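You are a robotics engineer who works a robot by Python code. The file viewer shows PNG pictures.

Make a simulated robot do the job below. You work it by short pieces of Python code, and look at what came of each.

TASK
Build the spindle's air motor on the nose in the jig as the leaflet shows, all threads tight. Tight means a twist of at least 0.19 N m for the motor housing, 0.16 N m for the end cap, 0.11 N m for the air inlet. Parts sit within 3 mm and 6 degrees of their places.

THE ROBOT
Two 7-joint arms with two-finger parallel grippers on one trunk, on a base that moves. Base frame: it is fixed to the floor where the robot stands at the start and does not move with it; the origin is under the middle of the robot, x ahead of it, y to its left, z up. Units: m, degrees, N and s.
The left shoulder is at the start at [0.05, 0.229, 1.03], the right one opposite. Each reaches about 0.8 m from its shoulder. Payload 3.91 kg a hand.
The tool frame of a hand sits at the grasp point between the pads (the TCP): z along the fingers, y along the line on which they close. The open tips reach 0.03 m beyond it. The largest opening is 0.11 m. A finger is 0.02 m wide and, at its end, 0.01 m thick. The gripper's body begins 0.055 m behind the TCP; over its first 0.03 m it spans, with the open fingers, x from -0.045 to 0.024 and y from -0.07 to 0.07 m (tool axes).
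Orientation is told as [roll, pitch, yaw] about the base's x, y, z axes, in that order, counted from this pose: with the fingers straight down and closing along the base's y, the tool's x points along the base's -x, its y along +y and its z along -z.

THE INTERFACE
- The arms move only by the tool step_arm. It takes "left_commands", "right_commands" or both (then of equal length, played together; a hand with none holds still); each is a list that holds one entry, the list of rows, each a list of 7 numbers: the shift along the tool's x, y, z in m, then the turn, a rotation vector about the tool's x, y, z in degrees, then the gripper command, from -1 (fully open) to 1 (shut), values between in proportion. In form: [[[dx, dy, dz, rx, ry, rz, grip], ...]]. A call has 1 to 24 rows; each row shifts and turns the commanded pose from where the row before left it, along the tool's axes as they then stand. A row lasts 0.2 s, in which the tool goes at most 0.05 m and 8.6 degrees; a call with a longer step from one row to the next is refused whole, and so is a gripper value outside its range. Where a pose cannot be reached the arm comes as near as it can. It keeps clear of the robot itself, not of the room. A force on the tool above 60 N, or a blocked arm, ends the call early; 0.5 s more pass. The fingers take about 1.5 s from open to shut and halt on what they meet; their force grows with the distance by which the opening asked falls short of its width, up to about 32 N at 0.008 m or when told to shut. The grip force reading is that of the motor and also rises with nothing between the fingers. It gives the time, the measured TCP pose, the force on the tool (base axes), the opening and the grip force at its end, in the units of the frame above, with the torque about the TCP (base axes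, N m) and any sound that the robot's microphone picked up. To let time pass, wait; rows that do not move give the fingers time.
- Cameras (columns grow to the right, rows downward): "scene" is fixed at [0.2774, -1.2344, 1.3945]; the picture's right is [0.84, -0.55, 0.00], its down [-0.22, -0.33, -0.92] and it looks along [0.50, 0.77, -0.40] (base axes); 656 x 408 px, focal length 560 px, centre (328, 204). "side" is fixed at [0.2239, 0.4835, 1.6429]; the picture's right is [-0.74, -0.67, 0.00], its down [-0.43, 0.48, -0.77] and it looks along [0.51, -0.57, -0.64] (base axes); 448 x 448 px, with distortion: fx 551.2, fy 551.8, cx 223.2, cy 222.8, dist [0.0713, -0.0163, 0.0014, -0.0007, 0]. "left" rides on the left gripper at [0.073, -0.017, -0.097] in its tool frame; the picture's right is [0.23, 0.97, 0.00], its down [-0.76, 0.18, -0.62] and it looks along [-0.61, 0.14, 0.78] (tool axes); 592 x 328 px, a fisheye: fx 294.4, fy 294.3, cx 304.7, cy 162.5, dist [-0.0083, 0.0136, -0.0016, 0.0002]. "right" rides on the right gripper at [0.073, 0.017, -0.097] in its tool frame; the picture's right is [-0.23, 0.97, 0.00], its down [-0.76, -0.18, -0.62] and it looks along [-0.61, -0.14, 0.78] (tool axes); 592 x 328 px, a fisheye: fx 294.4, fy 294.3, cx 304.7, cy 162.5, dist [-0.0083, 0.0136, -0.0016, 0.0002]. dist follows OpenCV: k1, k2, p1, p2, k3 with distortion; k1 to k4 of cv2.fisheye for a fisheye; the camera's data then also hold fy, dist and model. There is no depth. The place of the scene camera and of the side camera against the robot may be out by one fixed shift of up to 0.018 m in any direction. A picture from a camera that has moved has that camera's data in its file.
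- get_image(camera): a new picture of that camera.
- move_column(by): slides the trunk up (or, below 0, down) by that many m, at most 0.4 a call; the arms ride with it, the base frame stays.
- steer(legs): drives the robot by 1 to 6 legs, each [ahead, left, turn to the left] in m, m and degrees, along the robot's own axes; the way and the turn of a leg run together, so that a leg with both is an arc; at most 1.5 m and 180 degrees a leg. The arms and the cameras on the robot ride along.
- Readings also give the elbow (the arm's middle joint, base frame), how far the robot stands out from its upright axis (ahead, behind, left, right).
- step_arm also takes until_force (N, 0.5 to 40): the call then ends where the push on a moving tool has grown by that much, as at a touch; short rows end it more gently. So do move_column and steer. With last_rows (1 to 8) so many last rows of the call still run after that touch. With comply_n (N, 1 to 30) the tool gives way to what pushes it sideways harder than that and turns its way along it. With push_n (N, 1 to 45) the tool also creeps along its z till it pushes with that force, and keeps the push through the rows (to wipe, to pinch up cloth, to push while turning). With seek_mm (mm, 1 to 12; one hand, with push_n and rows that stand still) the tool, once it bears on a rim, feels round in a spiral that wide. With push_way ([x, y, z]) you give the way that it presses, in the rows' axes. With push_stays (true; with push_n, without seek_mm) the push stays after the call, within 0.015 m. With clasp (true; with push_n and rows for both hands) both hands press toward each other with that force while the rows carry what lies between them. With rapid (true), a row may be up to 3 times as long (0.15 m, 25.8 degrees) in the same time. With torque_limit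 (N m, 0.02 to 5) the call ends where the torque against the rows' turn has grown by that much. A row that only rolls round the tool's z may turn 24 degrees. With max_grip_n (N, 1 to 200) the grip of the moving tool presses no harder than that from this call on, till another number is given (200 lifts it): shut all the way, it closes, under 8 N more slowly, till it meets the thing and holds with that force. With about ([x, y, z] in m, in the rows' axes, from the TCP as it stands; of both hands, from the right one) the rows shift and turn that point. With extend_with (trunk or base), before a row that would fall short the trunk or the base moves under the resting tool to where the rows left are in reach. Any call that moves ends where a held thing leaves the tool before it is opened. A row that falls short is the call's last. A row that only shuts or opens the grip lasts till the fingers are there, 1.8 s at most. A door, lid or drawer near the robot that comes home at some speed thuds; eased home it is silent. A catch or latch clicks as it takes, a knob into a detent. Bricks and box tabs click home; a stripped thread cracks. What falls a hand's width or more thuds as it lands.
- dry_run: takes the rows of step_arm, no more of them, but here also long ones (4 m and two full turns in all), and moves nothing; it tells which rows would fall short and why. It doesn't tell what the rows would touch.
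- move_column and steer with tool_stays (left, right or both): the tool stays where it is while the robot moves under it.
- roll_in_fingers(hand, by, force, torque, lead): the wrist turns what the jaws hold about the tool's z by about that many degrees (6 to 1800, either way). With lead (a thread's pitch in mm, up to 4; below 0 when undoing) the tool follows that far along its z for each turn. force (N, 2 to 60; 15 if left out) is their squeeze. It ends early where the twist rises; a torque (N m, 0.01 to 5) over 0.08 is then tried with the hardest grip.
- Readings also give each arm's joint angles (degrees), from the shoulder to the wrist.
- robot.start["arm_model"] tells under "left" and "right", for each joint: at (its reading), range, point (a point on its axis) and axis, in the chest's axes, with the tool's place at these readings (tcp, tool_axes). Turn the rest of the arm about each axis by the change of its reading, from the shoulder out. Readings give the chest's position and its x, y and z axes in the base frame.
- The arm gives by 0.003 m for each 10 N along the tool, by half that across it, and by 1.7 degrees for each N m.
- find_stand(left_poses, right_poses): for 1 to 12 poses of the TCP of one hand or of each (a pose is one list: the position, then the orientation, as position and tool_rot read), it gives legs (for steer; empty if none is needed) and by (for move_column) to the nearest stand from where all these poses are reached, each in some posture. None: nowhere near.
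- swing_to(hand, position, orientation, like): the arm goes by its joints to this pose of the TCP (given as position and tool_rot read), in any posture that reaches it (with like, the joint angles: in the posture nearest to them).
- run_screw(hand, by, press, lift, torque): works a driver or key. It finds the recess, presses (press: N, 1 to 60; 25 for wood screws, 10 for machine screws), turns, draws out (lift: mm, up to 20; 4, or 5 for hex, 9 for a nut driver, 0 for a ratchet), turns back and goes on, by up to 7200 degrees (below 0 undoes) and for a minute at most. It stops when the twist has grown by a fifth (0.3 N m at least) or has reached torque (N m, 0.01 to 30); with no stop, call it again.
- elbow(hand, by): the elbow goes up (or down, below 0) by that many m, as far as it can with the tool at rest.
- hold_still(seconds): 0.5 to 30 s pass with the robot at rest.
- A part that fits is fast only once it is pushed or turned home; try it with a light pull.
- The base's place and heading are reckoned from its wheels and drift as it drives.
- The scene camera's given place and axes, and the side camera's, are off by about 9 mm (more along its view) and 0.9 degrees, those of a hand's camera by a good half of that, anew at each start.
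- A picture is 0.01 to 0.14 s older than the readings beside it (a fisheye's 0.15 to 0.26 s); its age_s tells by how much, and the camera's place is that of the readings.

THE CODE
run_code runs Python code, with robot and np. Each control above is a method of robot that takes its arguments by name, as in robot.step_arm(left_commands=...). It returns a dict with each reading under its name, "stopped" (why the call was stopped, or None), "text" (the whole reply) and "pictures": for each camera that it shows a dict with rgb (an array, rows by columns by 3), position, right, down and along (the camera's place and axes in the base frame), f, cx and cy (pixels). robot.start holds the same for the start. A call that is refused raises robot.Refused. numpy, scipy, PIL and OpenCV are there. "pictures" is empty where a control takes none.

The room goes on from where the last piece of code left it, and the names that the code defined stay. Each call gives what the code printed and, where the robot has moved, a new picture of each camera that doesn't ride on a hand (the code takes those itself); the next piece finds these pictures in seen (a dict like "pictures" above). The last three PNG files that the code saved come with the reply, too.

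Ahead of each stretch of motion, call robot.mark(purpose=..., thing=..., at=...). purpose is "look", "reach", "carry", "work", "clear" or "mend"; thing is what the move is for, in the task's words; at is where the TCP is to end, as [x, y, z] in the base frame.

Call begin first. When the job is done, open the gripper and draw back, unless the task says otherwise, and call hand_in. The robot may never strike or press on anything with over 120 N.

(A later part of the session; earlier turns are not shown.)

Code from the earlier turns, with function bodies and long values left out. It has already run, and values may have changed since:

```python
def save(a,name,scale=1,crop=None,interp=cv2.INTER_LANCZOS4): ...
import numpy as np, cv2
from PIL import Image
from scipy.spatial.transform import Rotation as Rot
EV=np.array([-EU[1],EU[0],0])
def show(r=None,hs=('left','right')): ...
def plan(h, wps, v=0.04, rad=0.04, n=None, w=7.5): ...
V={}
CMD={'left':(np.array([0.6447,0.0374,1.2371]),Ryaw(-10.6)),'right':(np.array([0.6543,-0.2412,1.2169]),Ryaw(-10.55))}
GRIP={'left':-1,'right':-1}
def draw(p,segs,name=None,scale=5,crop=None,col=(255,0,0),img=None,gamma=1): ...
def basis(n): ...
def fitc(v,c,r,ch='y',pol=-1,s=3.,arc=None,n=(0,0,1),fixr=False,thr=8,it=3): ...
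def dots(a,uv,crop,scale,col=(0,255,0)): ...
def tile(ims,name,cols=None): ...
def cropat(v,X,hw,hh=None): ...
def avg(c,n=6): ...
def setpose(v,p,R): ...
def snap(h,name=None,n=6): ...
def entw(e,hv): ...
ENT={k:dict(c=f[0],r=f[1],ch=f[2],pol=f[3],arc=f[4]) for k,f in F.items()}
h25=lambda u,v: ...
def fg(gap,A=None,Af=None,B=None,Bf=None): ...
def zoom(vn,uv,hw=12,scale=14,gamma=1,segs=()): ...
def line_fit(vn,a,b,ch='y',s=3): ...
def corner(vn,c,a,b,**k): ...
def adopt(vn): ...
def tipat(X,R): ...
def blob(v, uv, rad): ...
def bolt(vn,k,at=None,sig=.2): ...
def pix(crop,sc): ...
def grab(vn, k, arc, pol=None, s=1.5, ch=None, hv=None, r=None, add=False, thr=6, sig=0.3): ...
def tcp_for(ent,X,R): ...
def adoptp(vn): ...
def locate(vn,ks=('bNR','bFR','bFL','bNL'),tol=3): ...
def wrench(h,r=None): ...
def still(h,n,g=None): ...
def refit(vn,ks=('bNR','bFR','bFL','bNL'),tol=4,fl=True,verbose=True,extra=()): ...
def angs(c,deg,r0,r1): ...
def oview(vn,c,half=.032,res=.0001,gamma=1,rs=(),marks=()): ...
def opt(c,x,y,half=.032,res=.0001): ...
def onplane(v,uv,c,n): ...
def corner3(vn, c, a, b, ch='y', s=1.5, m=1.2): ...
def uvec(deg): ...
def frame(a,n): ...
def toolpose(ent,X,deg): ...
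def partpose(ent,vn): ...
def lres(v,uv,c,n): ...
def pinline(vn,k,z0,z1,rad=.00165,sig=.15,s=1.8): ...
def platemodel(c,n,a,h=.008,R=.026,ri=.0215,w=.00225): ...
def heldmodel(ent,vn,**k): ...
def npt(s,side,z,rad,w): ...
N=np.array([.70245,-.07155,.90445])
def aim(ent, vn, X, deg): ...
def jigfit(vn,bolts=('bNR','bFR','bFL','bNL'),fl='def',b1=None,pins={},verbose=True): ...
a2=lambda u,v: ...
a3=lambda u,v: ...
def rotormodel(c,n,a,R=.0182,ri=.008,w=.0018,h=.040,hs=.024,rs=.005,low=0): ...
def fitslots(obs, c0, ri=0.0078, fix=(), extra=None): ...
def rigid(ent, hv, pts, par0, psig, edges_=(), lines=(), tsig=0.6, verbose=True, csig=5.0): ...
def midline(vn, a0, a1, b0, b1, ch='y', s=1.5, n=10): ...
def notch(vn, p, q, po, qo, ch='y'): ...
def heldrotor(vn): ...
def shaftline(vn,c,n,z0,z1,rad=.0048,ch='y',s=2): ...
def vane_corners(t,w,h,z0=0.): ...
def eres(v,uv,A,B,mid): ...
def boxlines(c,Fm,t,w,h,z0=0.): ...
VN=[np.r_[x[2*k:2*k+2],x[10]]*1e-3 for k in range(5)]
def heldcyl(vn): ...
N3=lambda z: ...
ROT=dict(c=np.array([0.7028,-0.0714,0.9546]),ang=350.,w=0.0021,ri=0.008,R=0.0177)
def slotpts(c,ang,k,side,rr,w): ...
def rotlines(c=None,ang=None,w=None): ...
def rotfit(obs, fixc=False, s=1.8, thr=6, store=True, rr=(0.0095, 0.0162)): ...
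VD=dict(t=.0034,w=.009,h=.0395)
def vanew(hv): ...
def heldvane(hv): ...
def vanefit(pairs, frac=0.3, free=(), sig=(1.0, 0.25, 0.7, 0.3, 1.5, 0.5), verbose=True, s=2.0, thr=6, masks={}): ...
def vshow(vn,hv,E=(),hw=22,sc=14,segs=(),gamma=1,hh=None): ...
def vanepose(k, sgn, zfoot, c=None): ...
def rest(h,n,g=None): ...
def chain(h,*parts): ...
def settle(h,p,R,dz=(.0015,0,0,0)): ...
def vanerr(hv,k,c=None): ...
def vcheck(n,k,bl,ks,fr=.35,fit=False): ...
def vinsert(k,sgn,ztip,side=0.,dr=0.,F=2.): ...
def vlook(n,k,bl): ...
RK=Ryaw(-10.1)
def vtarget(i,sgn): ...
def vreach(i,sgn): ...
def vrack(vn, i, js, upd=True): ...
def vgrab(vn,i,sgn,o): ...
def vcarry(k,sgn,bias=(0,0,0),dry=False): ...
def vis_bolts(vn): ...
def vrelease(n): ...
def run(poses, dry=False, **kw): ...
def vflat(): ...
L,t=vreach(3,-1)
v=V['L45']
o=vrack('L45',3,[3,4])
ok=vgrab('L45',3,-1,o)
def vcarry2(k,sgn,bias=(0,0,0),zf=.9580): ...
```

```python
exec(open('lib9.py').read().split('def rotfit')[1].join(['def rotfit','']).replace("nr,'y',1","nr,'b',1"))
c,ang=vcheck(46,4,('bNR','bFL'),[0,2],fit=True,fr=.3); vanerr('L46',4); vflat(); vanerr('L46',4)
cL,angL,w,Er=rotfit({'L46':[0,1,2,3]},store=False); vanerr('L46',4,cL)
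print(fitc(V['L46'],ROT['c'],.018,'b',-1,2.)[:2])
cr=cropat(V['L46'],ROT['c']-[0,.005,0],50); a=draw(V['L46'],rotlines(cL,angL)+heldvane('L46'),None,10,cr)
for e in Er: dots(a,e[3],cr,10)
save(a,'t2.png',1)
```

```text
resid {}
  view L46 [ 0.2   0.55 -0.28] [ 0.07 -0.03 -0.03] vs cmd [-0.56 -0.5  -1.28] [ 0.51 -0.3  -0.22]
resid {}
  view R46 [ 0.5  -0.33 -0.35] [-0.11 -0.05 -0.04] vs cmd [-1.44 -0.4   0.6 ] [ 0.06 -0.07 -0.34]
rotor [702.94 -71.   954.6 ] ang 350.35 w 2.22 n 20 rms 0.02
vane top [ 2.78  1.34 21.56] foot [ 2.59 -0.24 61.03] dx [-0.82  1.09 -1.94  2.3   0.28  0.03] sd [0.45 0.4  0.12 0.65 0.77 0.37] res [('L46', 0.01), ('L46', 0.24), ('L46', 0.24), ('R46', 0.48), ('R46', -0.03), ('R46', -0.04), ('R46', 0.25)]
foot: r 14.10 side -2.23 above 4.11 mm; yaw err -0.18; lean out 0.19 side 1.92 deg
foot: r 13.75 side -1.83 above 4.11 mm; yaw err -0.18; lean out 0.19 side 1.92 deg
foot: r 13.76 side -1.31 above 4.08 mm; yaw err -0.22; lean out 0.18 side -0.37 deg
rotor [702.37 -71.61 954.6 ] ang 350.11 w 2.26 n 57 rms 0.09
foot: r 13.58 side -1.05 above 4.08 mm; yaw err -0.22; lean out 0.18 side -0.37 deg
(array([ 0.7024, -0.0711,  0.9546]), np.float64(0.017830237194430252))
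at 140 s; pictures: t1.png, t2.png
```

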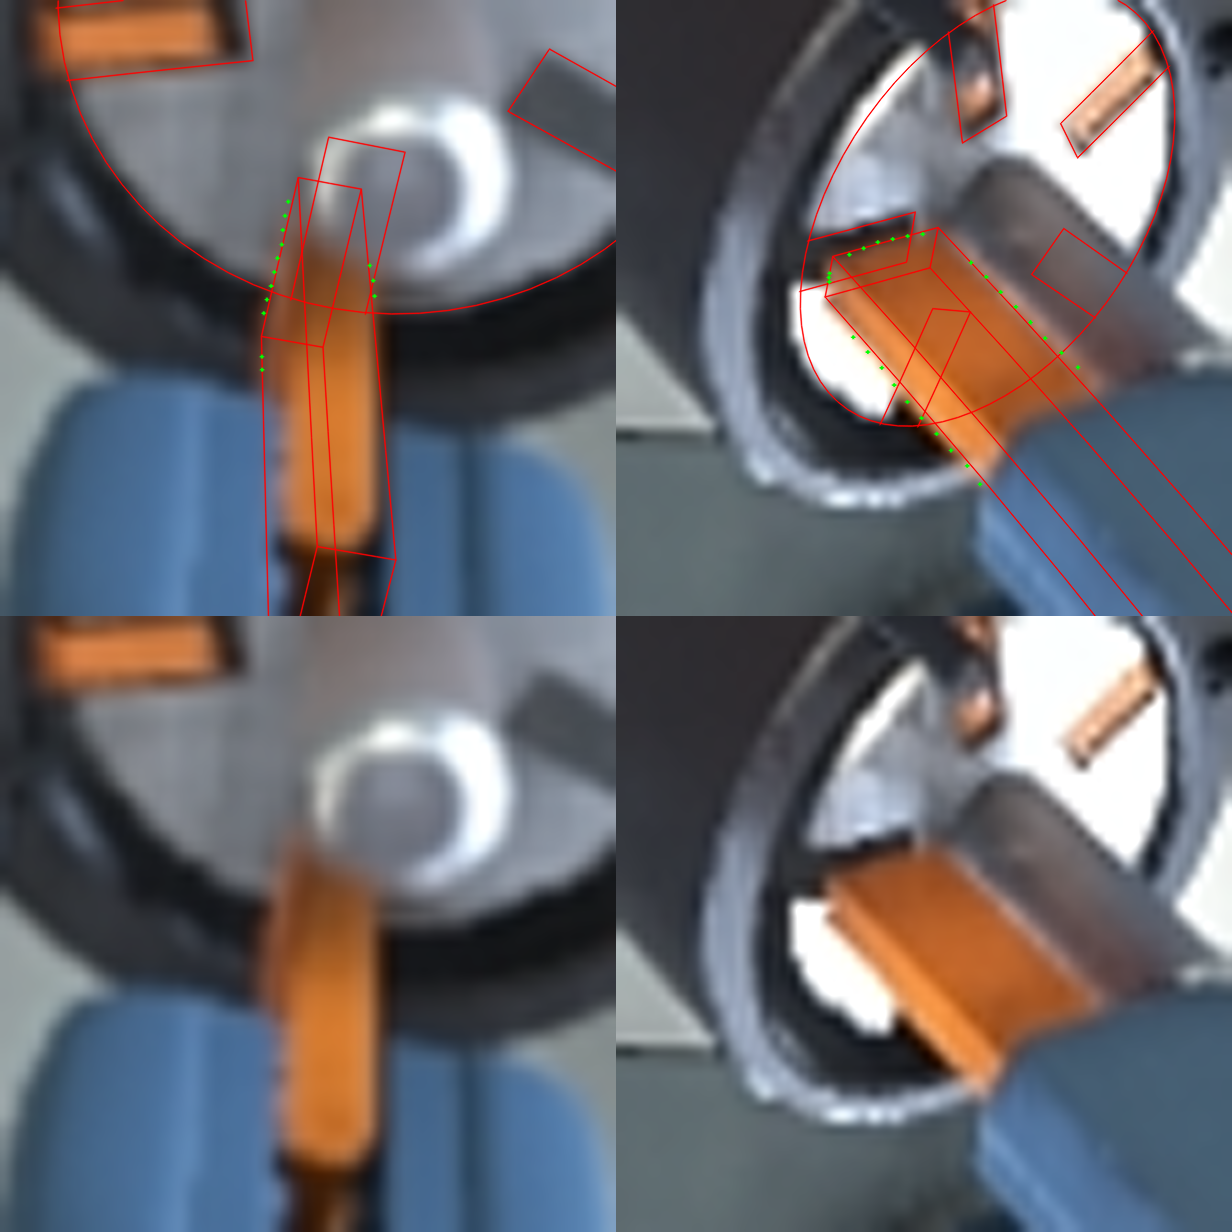

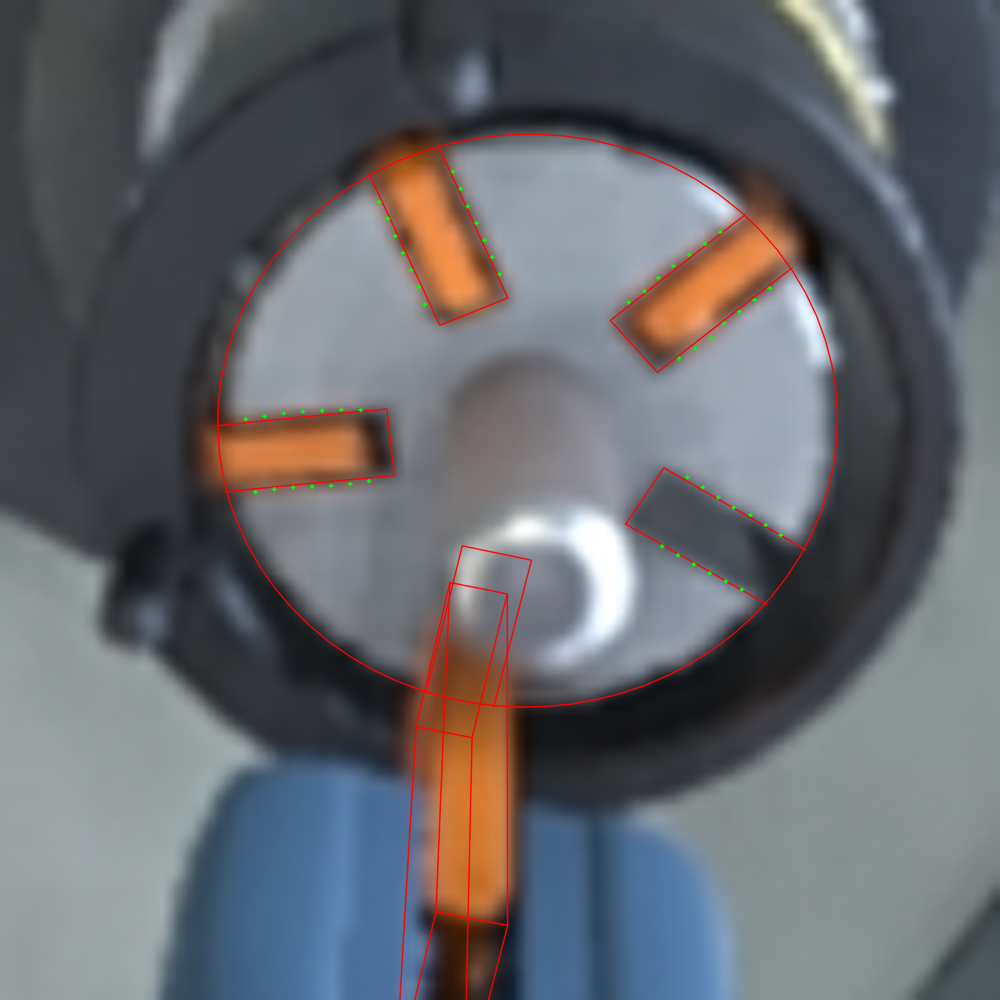

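```python
ROT['ang']=350.2
def vcheck2(n,k,bl,ks):
    ln,rn='L%d'%n,'R%d'%n; snap('left',ln); snap('right',rn); jigfit(ln,bl,None,None,{}); jigfit(rn,('bNR','bFR','bNL'),None,None,{})
    cL,angL,w,Er=rotfit({ln:ks},store=True); vanerr(ln,k,cL)
    cw,Fm=vanew(ln); X=cw-Fm[:,2]*VD['h']*.9
    tile([draw(V[n_],sg,None,11,cropat(V[n_],X,28)) for sg in(heldvane(ln)+rotlines(cL),[]) for n_ in(ln,rn)],'t1.png',2); save(np.array(Image.open('t1.png')),'t1.png',1); return cL
adopt('L46'); pv,Rv=vanepose(4,-1,0.9562,cL); print((pv-CMD['left'][0])*1e3)
r=run({'left':settle('left',pv,Rv,(.0006,0,0))}); show(hs=['left'])
cL=vcheck2(47,4,('bNR','bFL'),[0,1,2,3])
```

```text
[ 1.2138  0.5696 -2.4703]
t 140.3 stopped: None {"left joints allow a turn about the tool's z of": [180.0, -200.0]}
  left [ 0.7032 -0.0889  1.0186] [-0.1, 0.0, -81.5] err mm [-1.2 -1.1  1.3] deg [-0.29  0.06  0.3 ] F [0.2, -1.0, 0.1] T [0.04, 0.0, -0.02] gap 0.0033 15.8 q [ 111   17 -100   99  109  -84    8] {}
resid {}
  view L47 [1.67 0.84 0.02] [ 0.1  -0.19  0.02] vs cmd [ 0.21 -0.13  1.05] [-0.19 -0.13  0.36]
resid {}
  view R47 [ 0.63 -0.18 -0.4 ] [-0.11 -0.05 -0.05] vs cmd [-1.25 -0.35  0.71] [ 0.06 -0.08 -0.35]
rotor [702.12 -71.71 954.6 ] ang 350.08 w 2.25 n 58 rms 0.09
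foot: r 13.72 side 0.56 above 2.64 mm; yaw err 0.48; lean out -0.21 side -0.10 deg
at 140 s; pictures: scene, side, t1.png
```

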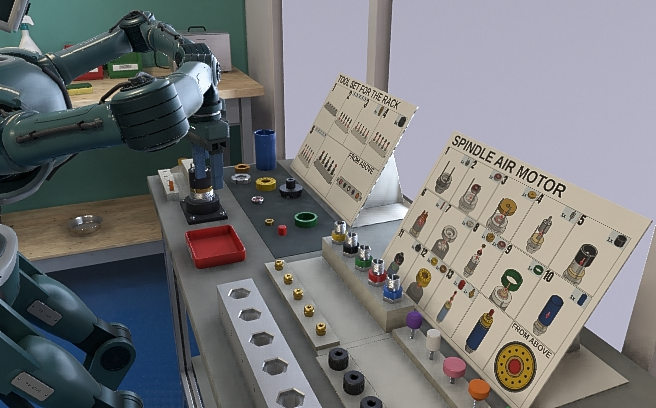

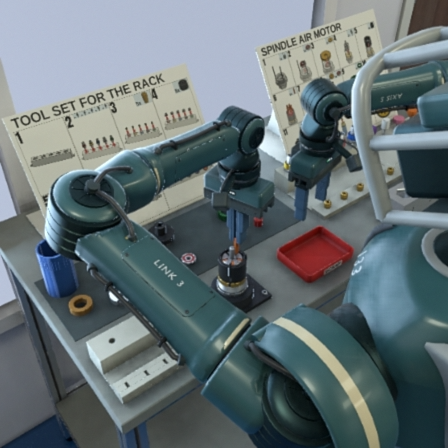

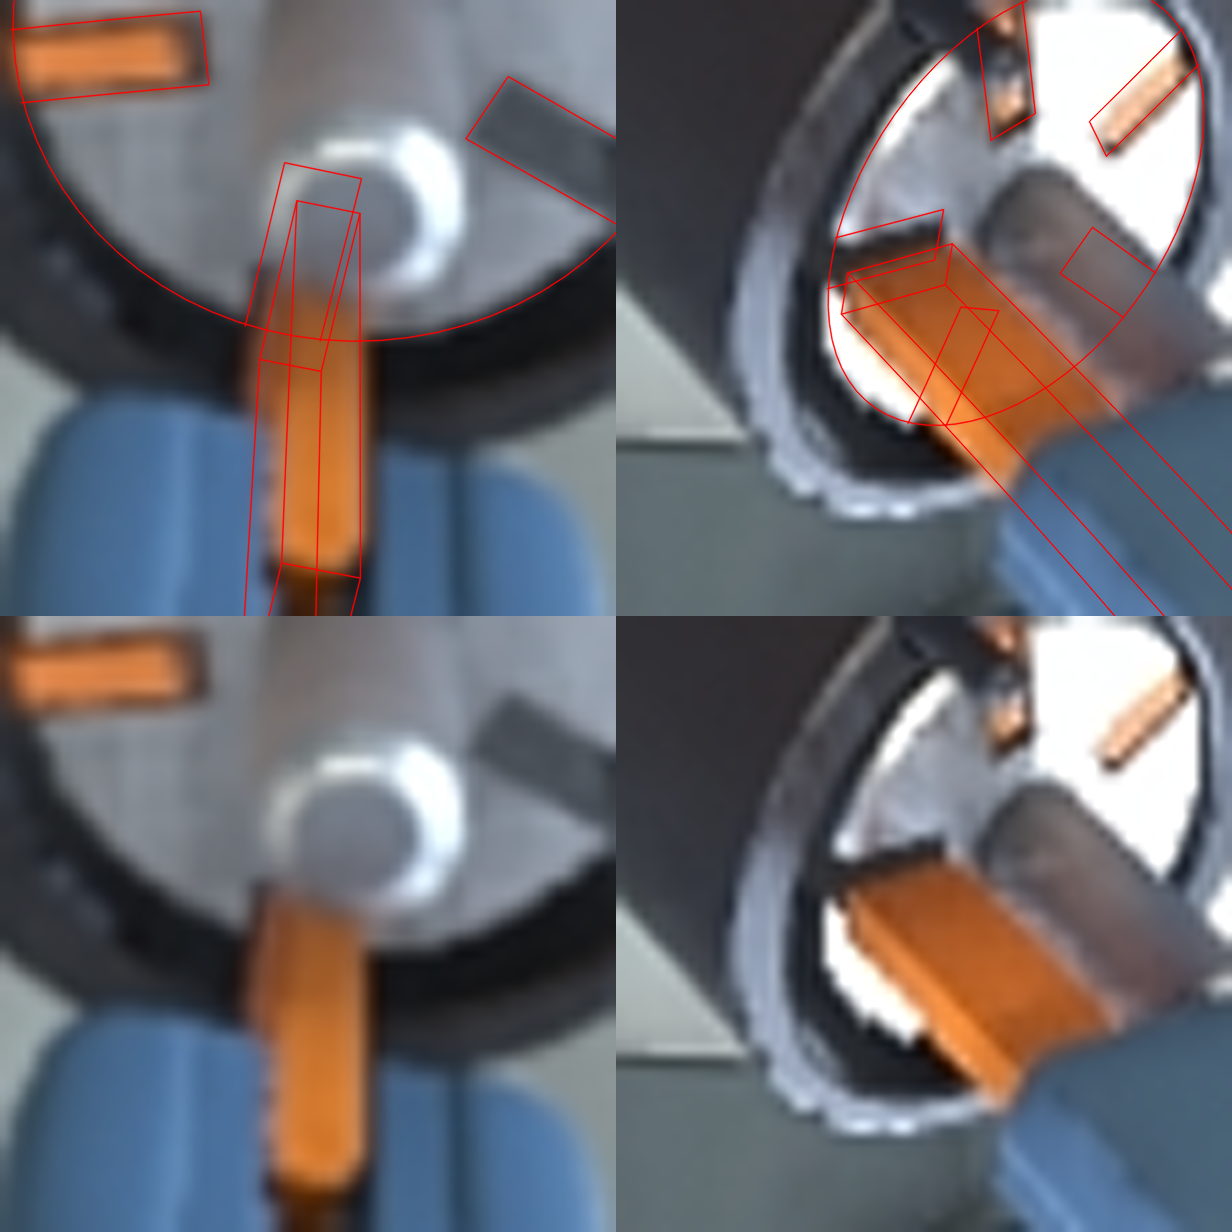

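```python
C0=ROT['c'].copy(); ROT['c']=cL
adopt('L47'); r=vinsert(4,-1,0.9655,side=.00015,dr=.0001); show(hs=['left']); ROT['c']=C0
vlook(48,4,('bNR','bFL'))
if not r['stopped']:
    save(np.array(Image.open('t1.png')),'t2.png',1)
    if abs(r['left_ft_force'][2])<2: vrelease(49)
```

```text
t 142.1 stopped: None {"left joints allow a turn about the tool's z of": [180.0, -200.0]}
  left [ 0.7034 -0.0881  0.9994] [-0.2, 0.0, -81.9] err mm [-0.9 -0.1  0.9] deg [-0.3   0.16  0.02] F [0.4, 0.5, 0.6] T [-0.03, 0.01, 0.02] gap 0.0033 16.2 q [ 109   17 -101  100  107  -82    8] {}
resid {}
  view L48 [ 0.82  0.61 -0.43] [ 0.06 -0.09  0.03] vs cmd [0.1  0.46 0.66] [-0.25  0.01  0.1 ]
resid {}
  view R48 [ 0.54 -0.24 -0.34] [-0.11 -0.05 -0.06] vs cmd [-1.34 -0.35  0.71] [ 0.06 -0.08 -0.36]
foot: r 13.56 side -0.26 above -16.50 mm; yaw err 0.10; lean out -0.25 side 0.04 deg
t 142.9 stopped: None {"left joints allow a turn about the tool's z of": [180.0, -200.0]}
  left [ 0.7035 -0.0881  0.9992] [-0.4, 0.2, -82.3] err mm [-0.8 -0.1  0.7] deg [-0.13  0.39 -0.38] F [0.8, 0.4, 0.1] T [0.0, 0.0, -0.03] gap 0.0151 0.1 q [ 109   17 -101   99  107  -82    8] {'left_mean force': [-0.02, -0.1, -0.22]}
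at 143 s; pictures: scene, side, t2.png, t1.png
```

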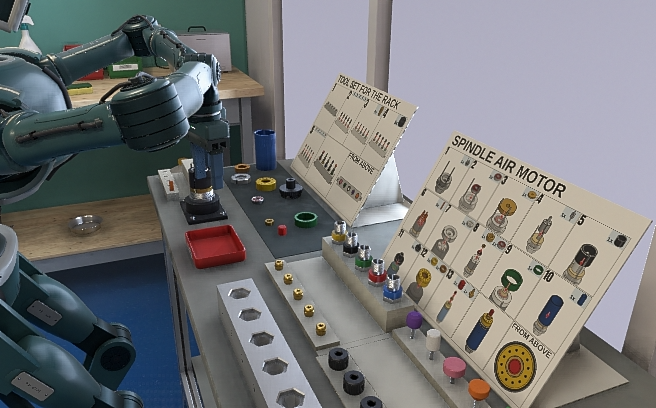

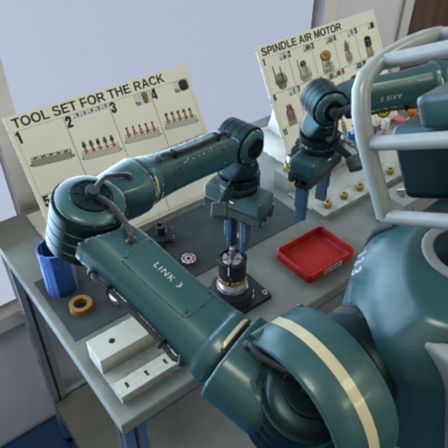

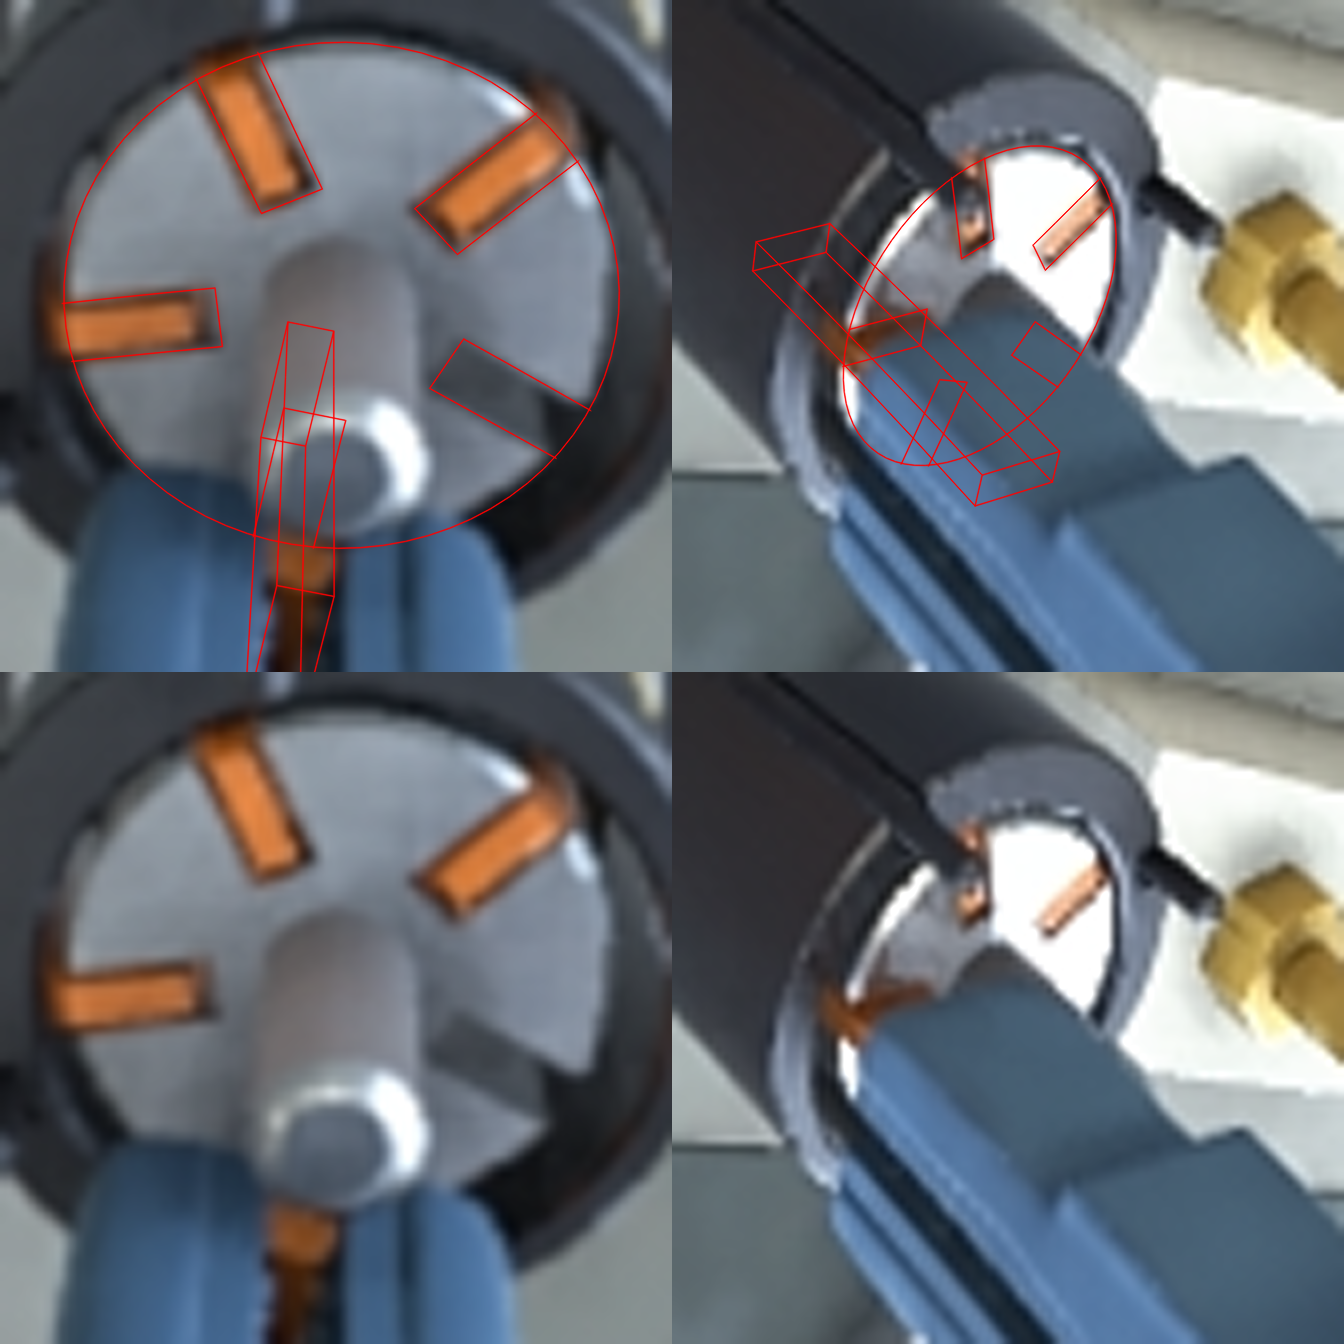

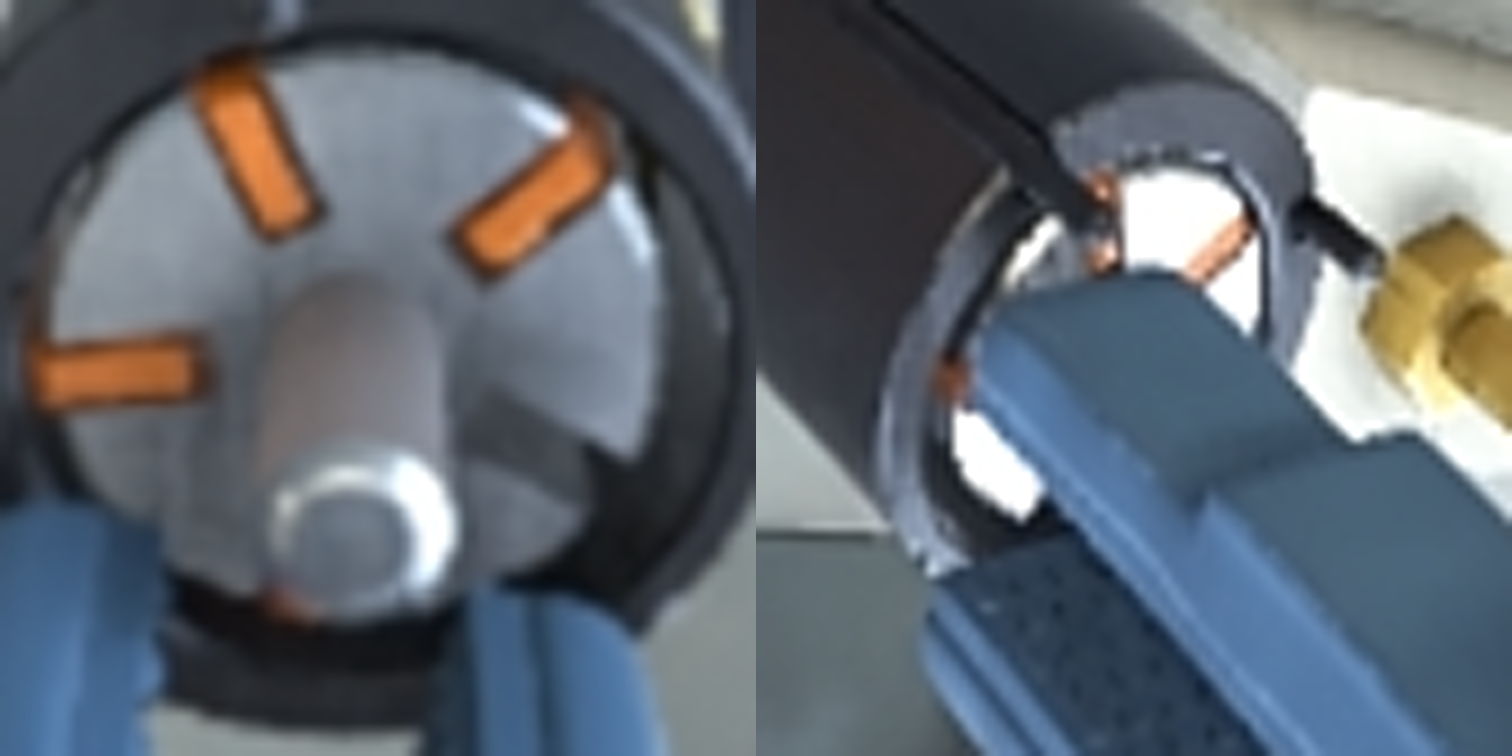

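```python
adopt('L48'); p=CMD['left'][0].copy(); R_=CMD['left'][1]
t=vtarget(4,-1)+[.0015,.0005,0]
L=chain('left',lambda:[(p+[0,0,z],R_,GRIP['left']) for z in(.008,.022)],
  lambda:plan('left',[(np.r_[p[:2],1.03],None,None),(np.r_[(t*.5+p*.5)[:2],1.026],Rot.from_matrix([R_,RK]).mean([.45,.55]).as_matrix(),None),(t+[0,0,.04],RK,None),(t+[0,0,.004],None,None)],v=.032,rad=[.006,.04,.022]))+settle('left',t,RK,(.001,0,0))
print(len(L),[(np.round(p_-N3(0),3).tolist()) for p_,R,g_ in L])
robot.mark(purpose='reach',thing='vane',at=[float(x) for x in t])
r=run({'left':L}); show(hs=['left']); snap('left','L50'); snap('right','R50')
o=vrack('L50',4,[4])
jigfit('R50',('bNR','bFR','bNL'),None,None,{})
save(draw(V['R50'],[],None,10,cropat(V['R50'],ROT['c'],42)),'t2.png',1)
if np.linalg.norm(o[4][0]-VN[4])<.002:
    v=V['L50']; setpose(v,v['tp']-(o[4][0]-VN[4]),v['tR']); o={4:(VN[4],)}
    ok=vgrab('L50',4,-1,o); print(ok)
```

```text
18 [[0.002, -0.016, 1.007], [0.002, -0.016, 1.021], [0.001, -0.011, 1.03], [-0.001, -0.001, 1.029], [-0.004, 0.012, 1.028], [-0.007, 0.025, 1.027], [-0.01, 0.038, 1.025], [-0.013, 0.051, 1.02], [-0.016, 0.065, 1.011], [-0.02, 0.079, 0.999], [-0.023, 0.095, 0.983], [-0.026, 0.108, 0.969], [-0.028, 0.117, 0.955], [-0.029, 0.121, 0.932], [-0.029, 0.121, 0.92], [-0.029, 0.121, 0.917], [-0.029, 0.121, 0.916], [-0.029, 0.121, 0.916]]
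t 146.6 stopped: None {"left joints allow a turn about the tool's z of": [250.0, -90.0]}
  left [0.6726 0.0502 0.9159] [0.2, 0.3, -10.5] err mm [-0.6  0.3  0.1] deg [ 0.25  0.26 -0.4 ] F [-0.2, 0.6, -0.8] T [0.0, -0.01, 0.0] gap 0.0151 0.1 q [ 111   40 -118  125   96  -70   79] {}
 vane 4 seen off by [-0.72  0.26  0.  ] in tool [ 5.3  -1.36 23.35] 4
resid {}
  view R50 [ 0.54 -0.24 -0.34] [-0.11 -0.05 -0.06] vs cmd [-1.34 -0.35  0.71] [ 0.06 -0.08 -0.36]
t 148.3 stopped: None {"left joints allow a turn about the tool's z of": [250.0, -90.0]}
  left [0.6702 0.0487 0.9157] [-0.2, -0.1, -10.1] err mm [-1.5 -0.5 -0.1] deg [-0.21 -0.06 -0.  ] F [0.3, -0.1, 0.0] T [0.02, 0.0, -0.02] gap 0.0028 13.6 q [ 111   40 -118  126   95  -69   81] {'left_mean force': [0.13, -0.01, 0.14]}
False
at 148 s; pictures: scene, side, t1.png, t2.png
```

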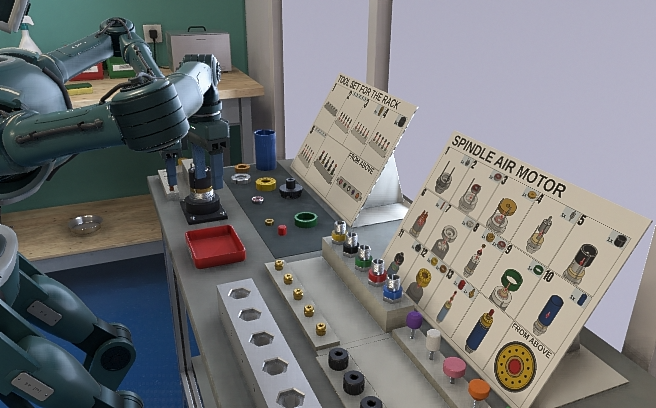

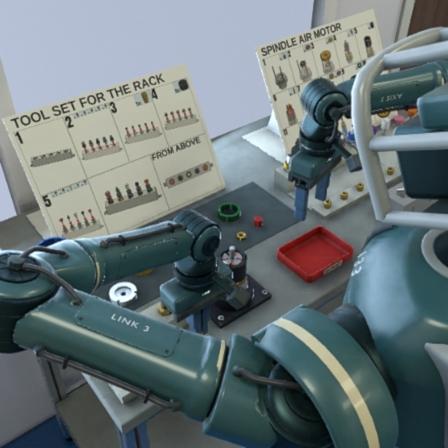

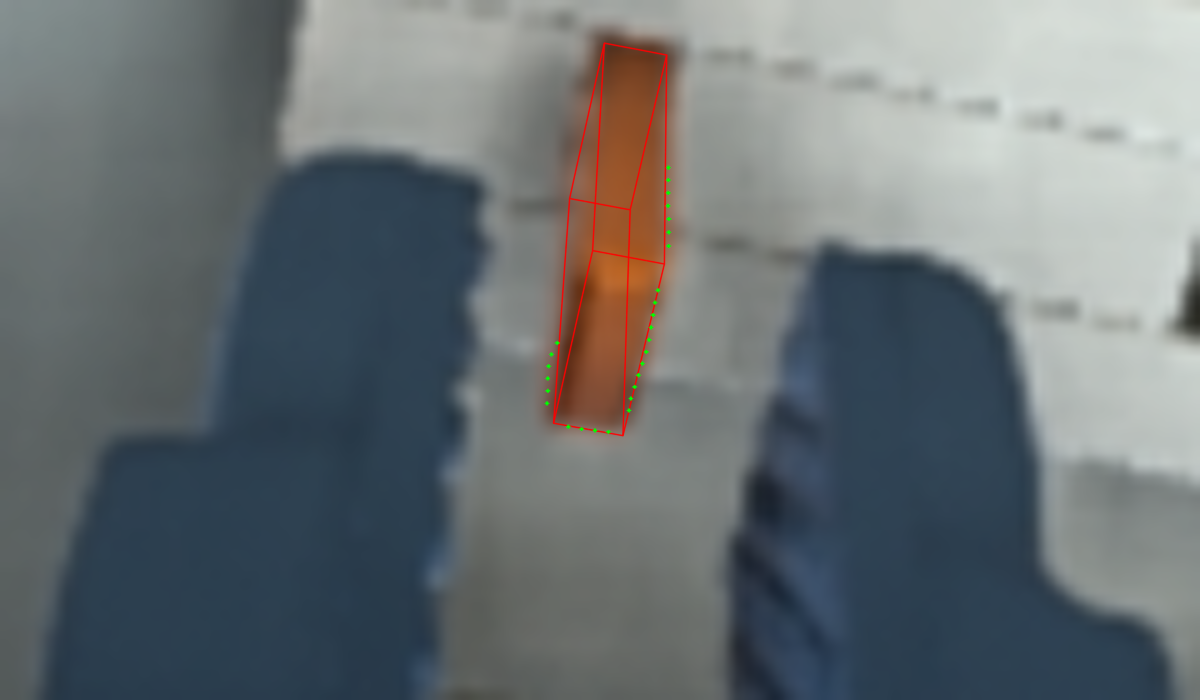

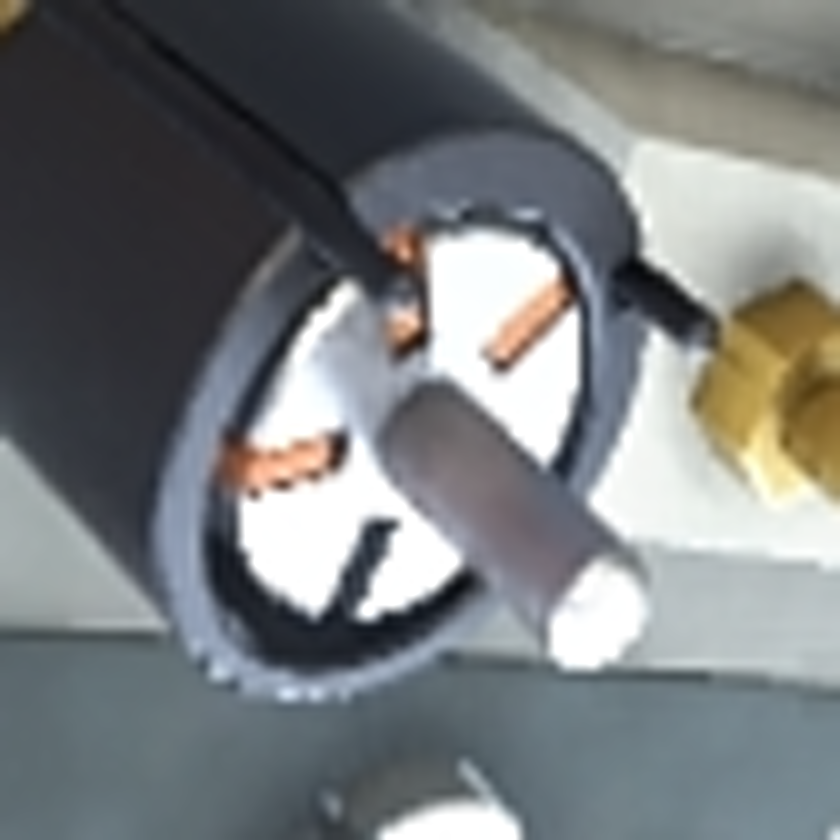

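```python
snap('left','L51'); save(draw(V['L51'],heldvane('L51'),None,10,cropat(V['L51'],VN[4],50,35)),'t1.png',1)
```

```text
at 148 s; pictures: t1.png
```

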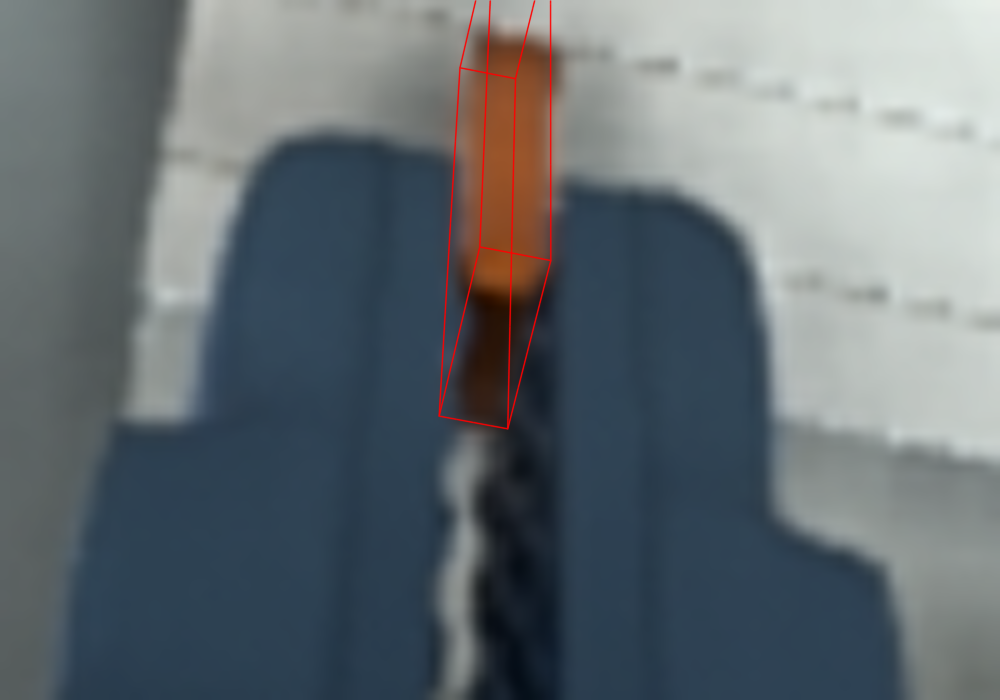

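```python
ENT['hv']['c'][2]=.0228
vcarry2(0,-1,bias=(0.2,0.6,0))
snap('left','L52'); save(draw(V['L52'],[ENT[b]['c'] for b in('bNR','bFR','bFL','bNL')]+rotlines(),None,2.5),'t2.png',1)
```

```text
18 [(126.4, 0.858), (126.4, 0.865), (126.4, 0.875), (126.2, 0.89), (121.2, 0.917), (109.5, 0.94), (94.4, 0.959), (80.1, 0.976), (60.3, 0.988), (35.8, 0.99), (19.2, 0.989), (15.6, 0.988), (15.2, 0.976), (14.2, 0.965), (13.6, 0.96), (13.6, 0.958), (13.6, 0.958), (13.6, 0.958)]
t 152.2 stopped: None {"left joints allow a turn about the tool's z of": [250.0, -130.0]}
  left [ 0.7179 -0.0753  1.0201] [-0.2, -0.1, -10.1] err mm [-1.6 -1.3 -0.2] deg [-0.21 -0.06 -0.18] F [-1.1, -0.4, -0.4] T [-0.01, 0.02, 0.02] gap 0.0028 13.6 q [ 117   18 -108   98  114  -79   74] {'left_mean force': [-0.17, 0.25, -0.15]}
at 152 s; pictures: scene, side, t2.png
```

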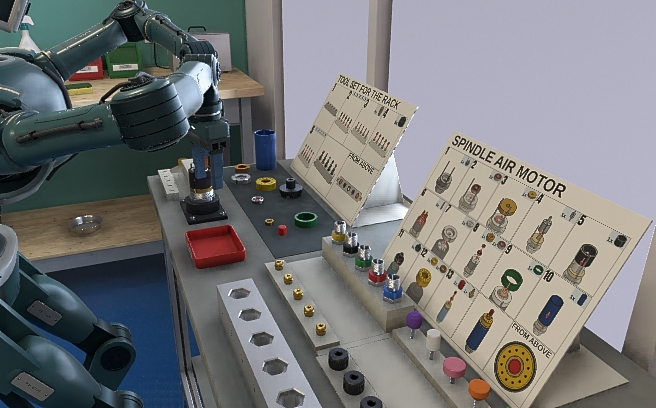

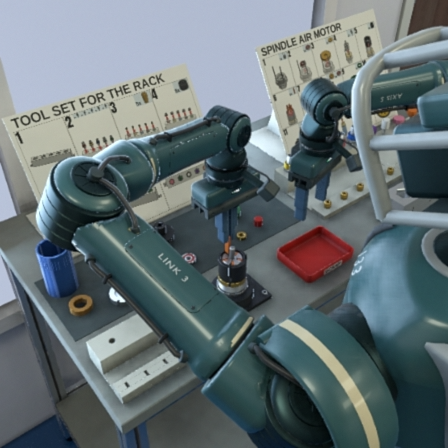

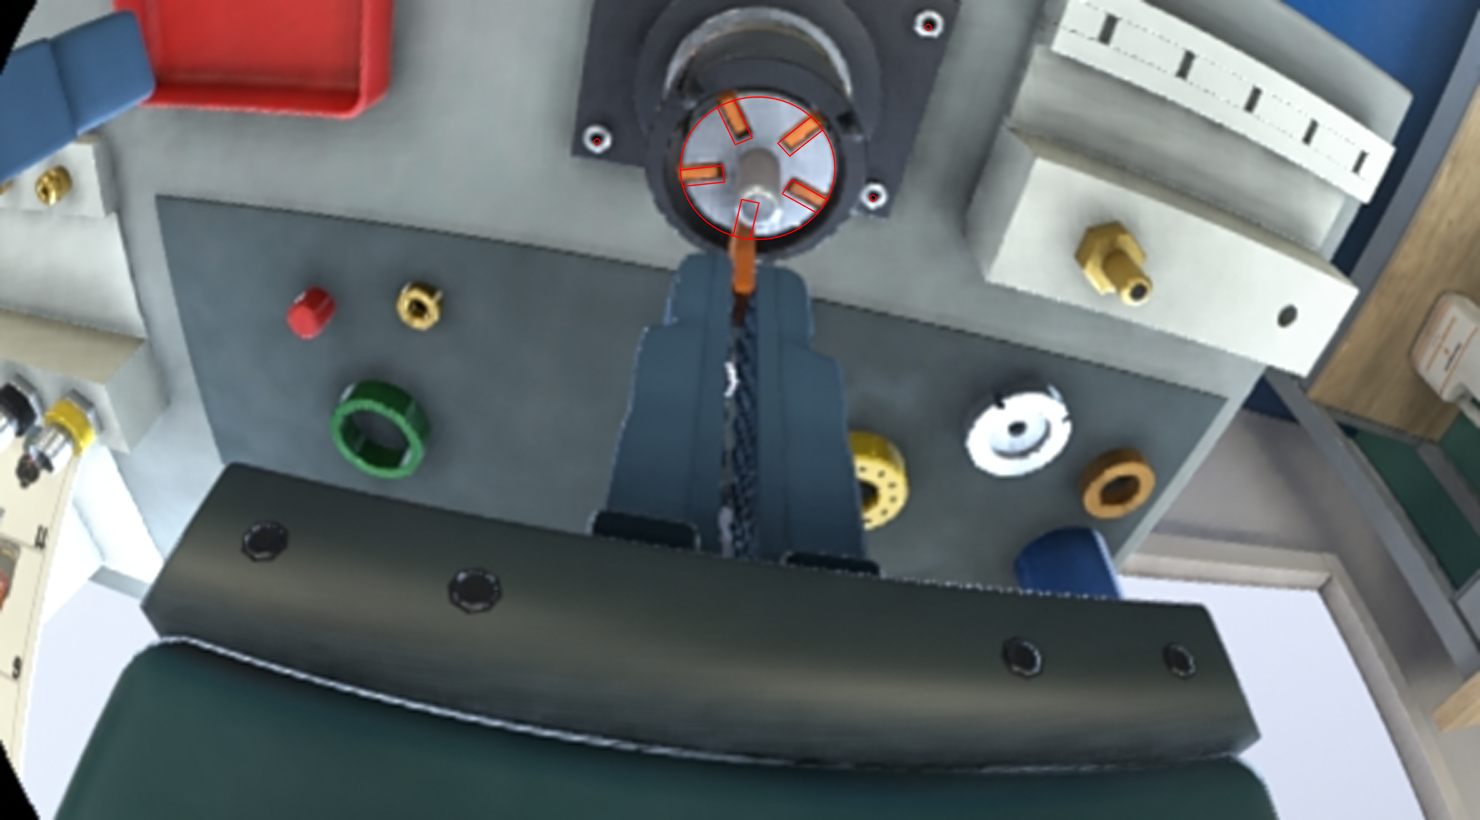

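```python
snap('right','R52'); jigfit('L52',('bFR','bFL','bNL'),None,None,{}); jigfit('R52',('bNR','bFR','bNL'),None,None,{})
E=vanefit([('R52','L52')],frac=.3,s=3,sig=(1.,.01,1.2,.01,1.,.01)); vflat()
cL=vcheck2(52,0,('bFR','bFL','bNL'),[1,2,3,4])
save(vshow('R52','L52',E,segs=rotlines(),hw=30,sc=14),'t2.png',1)
```

```text
resid {}
  view L52 [ 0.87 -0.1  -0.23] [-0.01 -0.09 -0.01] vs cmd [-0.78 -0.93 -0.28] [-0.23 -0.19 -0.16]
resid {}
  view R52 [ 0.58 -0.22 -0.36] [-0.11 -0.06 -0.06] vs cmd [-1.4  -0.39  0.79] [ 0.06 -0.08 -0.36]
vane top [ 2.45  0.25 22.96] foot [ 1.47  0.25 62.45] dx [-1.15 -0.    0.16  0.    1.43 -0.  ] sd [0.39 0.01 0.12 0.01 0.81 0.01] res [('R52', 0.17), ('R52', 0.0), ('R52', 0.16)]
resid {}
  view L52 [ 0.87 -0.1  -0.23] [-0.01 -0.09 -0.01] vs cmd [-0.78 -0.93 -0.28] [-0.23 -0.19 -0.16]
resid {}
  view R52 [ 0.58 -0.22 -0.36] [-0.11 -0.06 -0.06] vs cmd [-1.4  -0.39  0.79] [ 0.06 -0.08 -0.36]
rotor [702.47 -71.39 954.6 ] ang 350.11 w 2.24 n 58 rms 0.09
foot: r 15.40 side -0.60 above 2.97 mm; yaw err -0.19; lean out -1.65 side 0.20 deg
at 152 s; pictures: t1.png, t2.png
```

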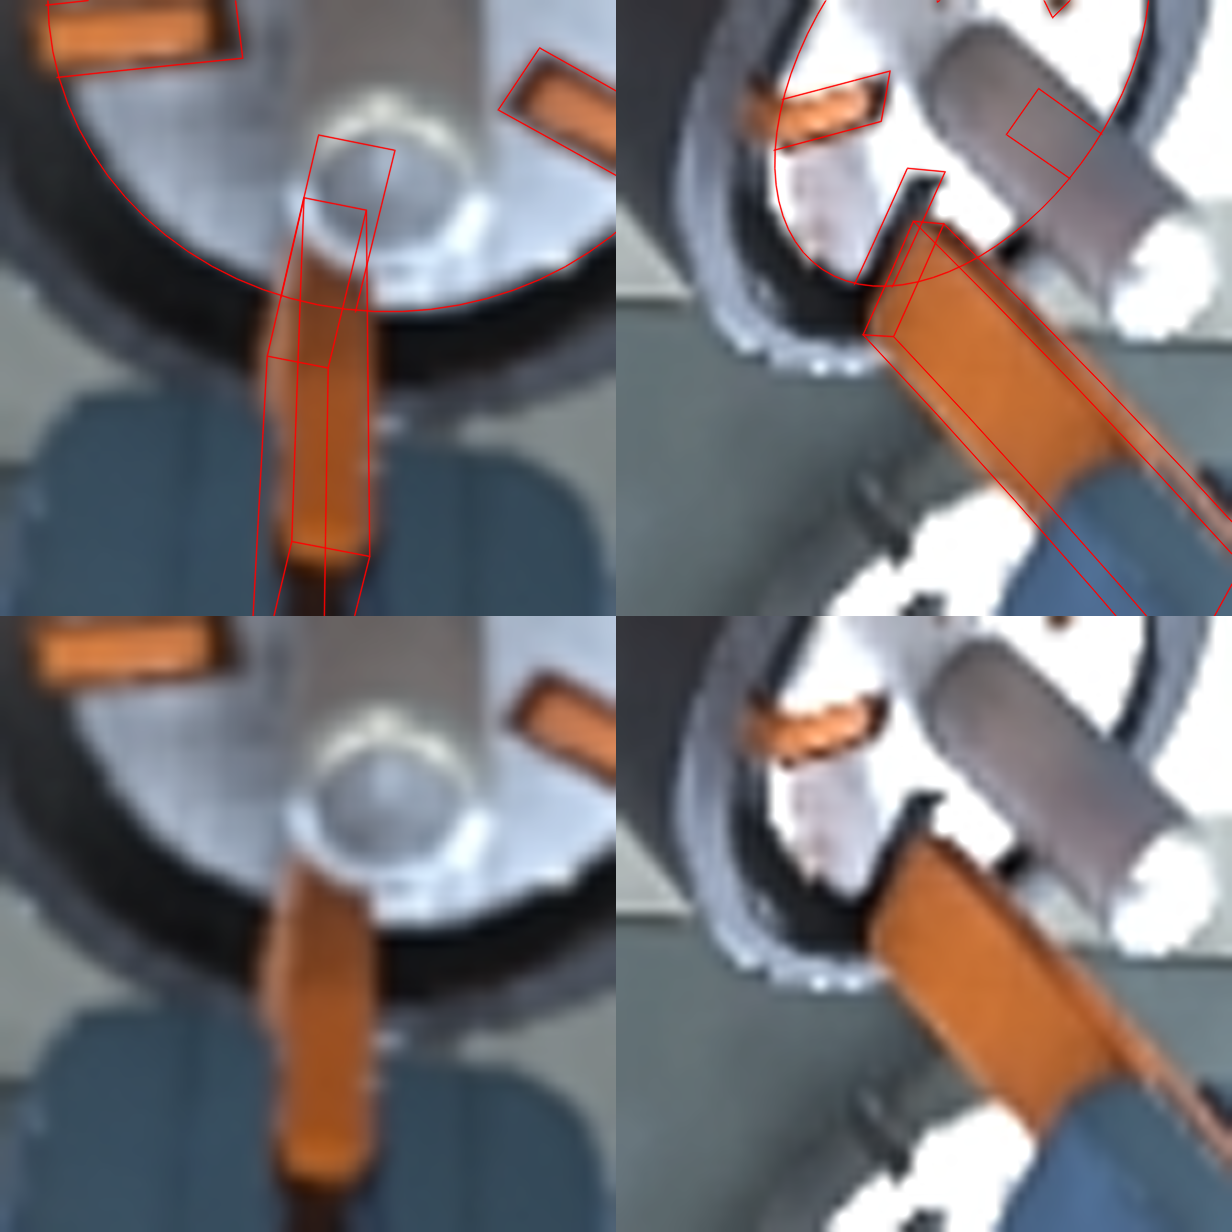

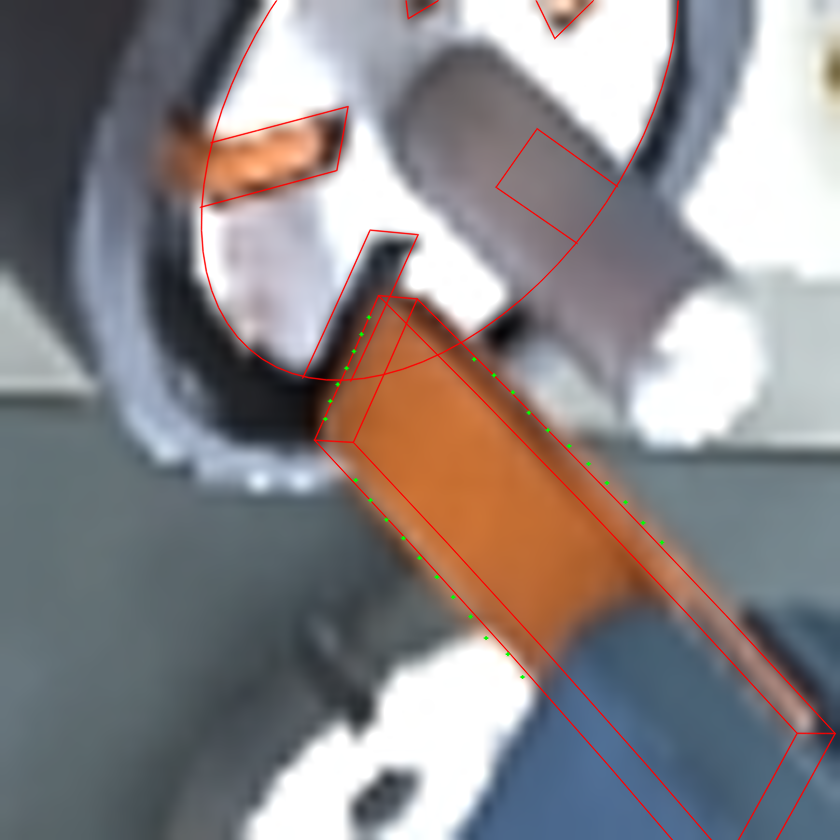

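```python
adopt('L52'); pv,Rv=vanepose(0,-1,0.9560,cL); print((pv-CMD['left'][0])*1e3)
r=run({'left':settle('left',pv,Rv,(.0006,0,0))}); show(hs=['left'])
cL=vcheck2(53,0,('bFR','bFL','bNL'),[1,2,3,4])
sv=dict(ENT['hv']); E=vanefit([('R53','L53')],frac=.3,s=2,sig=(1.,.01,1.2,.01,1.,.01)); vanerr('L53',0,cL); ENT['hv']=sv
```

```text
[-0.1237  0.4228 -1.6334]
t 152.8 stopped: None {"left joints allow a turn about the tool's z of": [250.0, -130.0]}
  left [ 0.7177 -0.074   1.0195] [0.2, 1.8, -9.7] err mm [-0.9  0.5  1.1] deg [0.26 0.33 0.19] F [-0.2, -0.2, 0.2] T [0.0, -0.03, -0.01] gap 0.0028 13.4 q [ 116   18 -107   97  116  -80   73] {}
resid {}
  view L53 [ 0.83 -1.5  -0.42] [-0.2  -0.09  0.06] vs cmd [ 0.9  -0.66  0.84] [0.08 0.25 0.22]
resid {}
  view R53 [ 0.6  -0.29 -0.42] [-0.11 -0.05 -0.03] vs cmd [-1.39 -0.41  0.63] [ 0.05 -0.08 -0.33]
rotor [703.13 -71.65 954.6 ] ang 350.16 w 2.25 n 58 rms 0.09
foot: r 13.41 side -0.33 above 2.26 mm; yaw err 0.17; lean out 0.26 side -0.04 deg
vane top [ 3.5   0.28 22.89] foot [ 2.26  0.28 62.37] dx [ 1.05 -0.   -0.06  0.    0.38 -0.  ] sd [0.34 0.01 0.12 0.01 0.72 0.01] res [('R53', 0.1), ('R53', -0.0), ('R53', 0.13)]
foot: r 12.63 side -0.33 above 2.35 mm; yaw err 0.17; lean out -0.12 side -0.04 deg
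at 153 s; pictures: scene, side, t1.png
```

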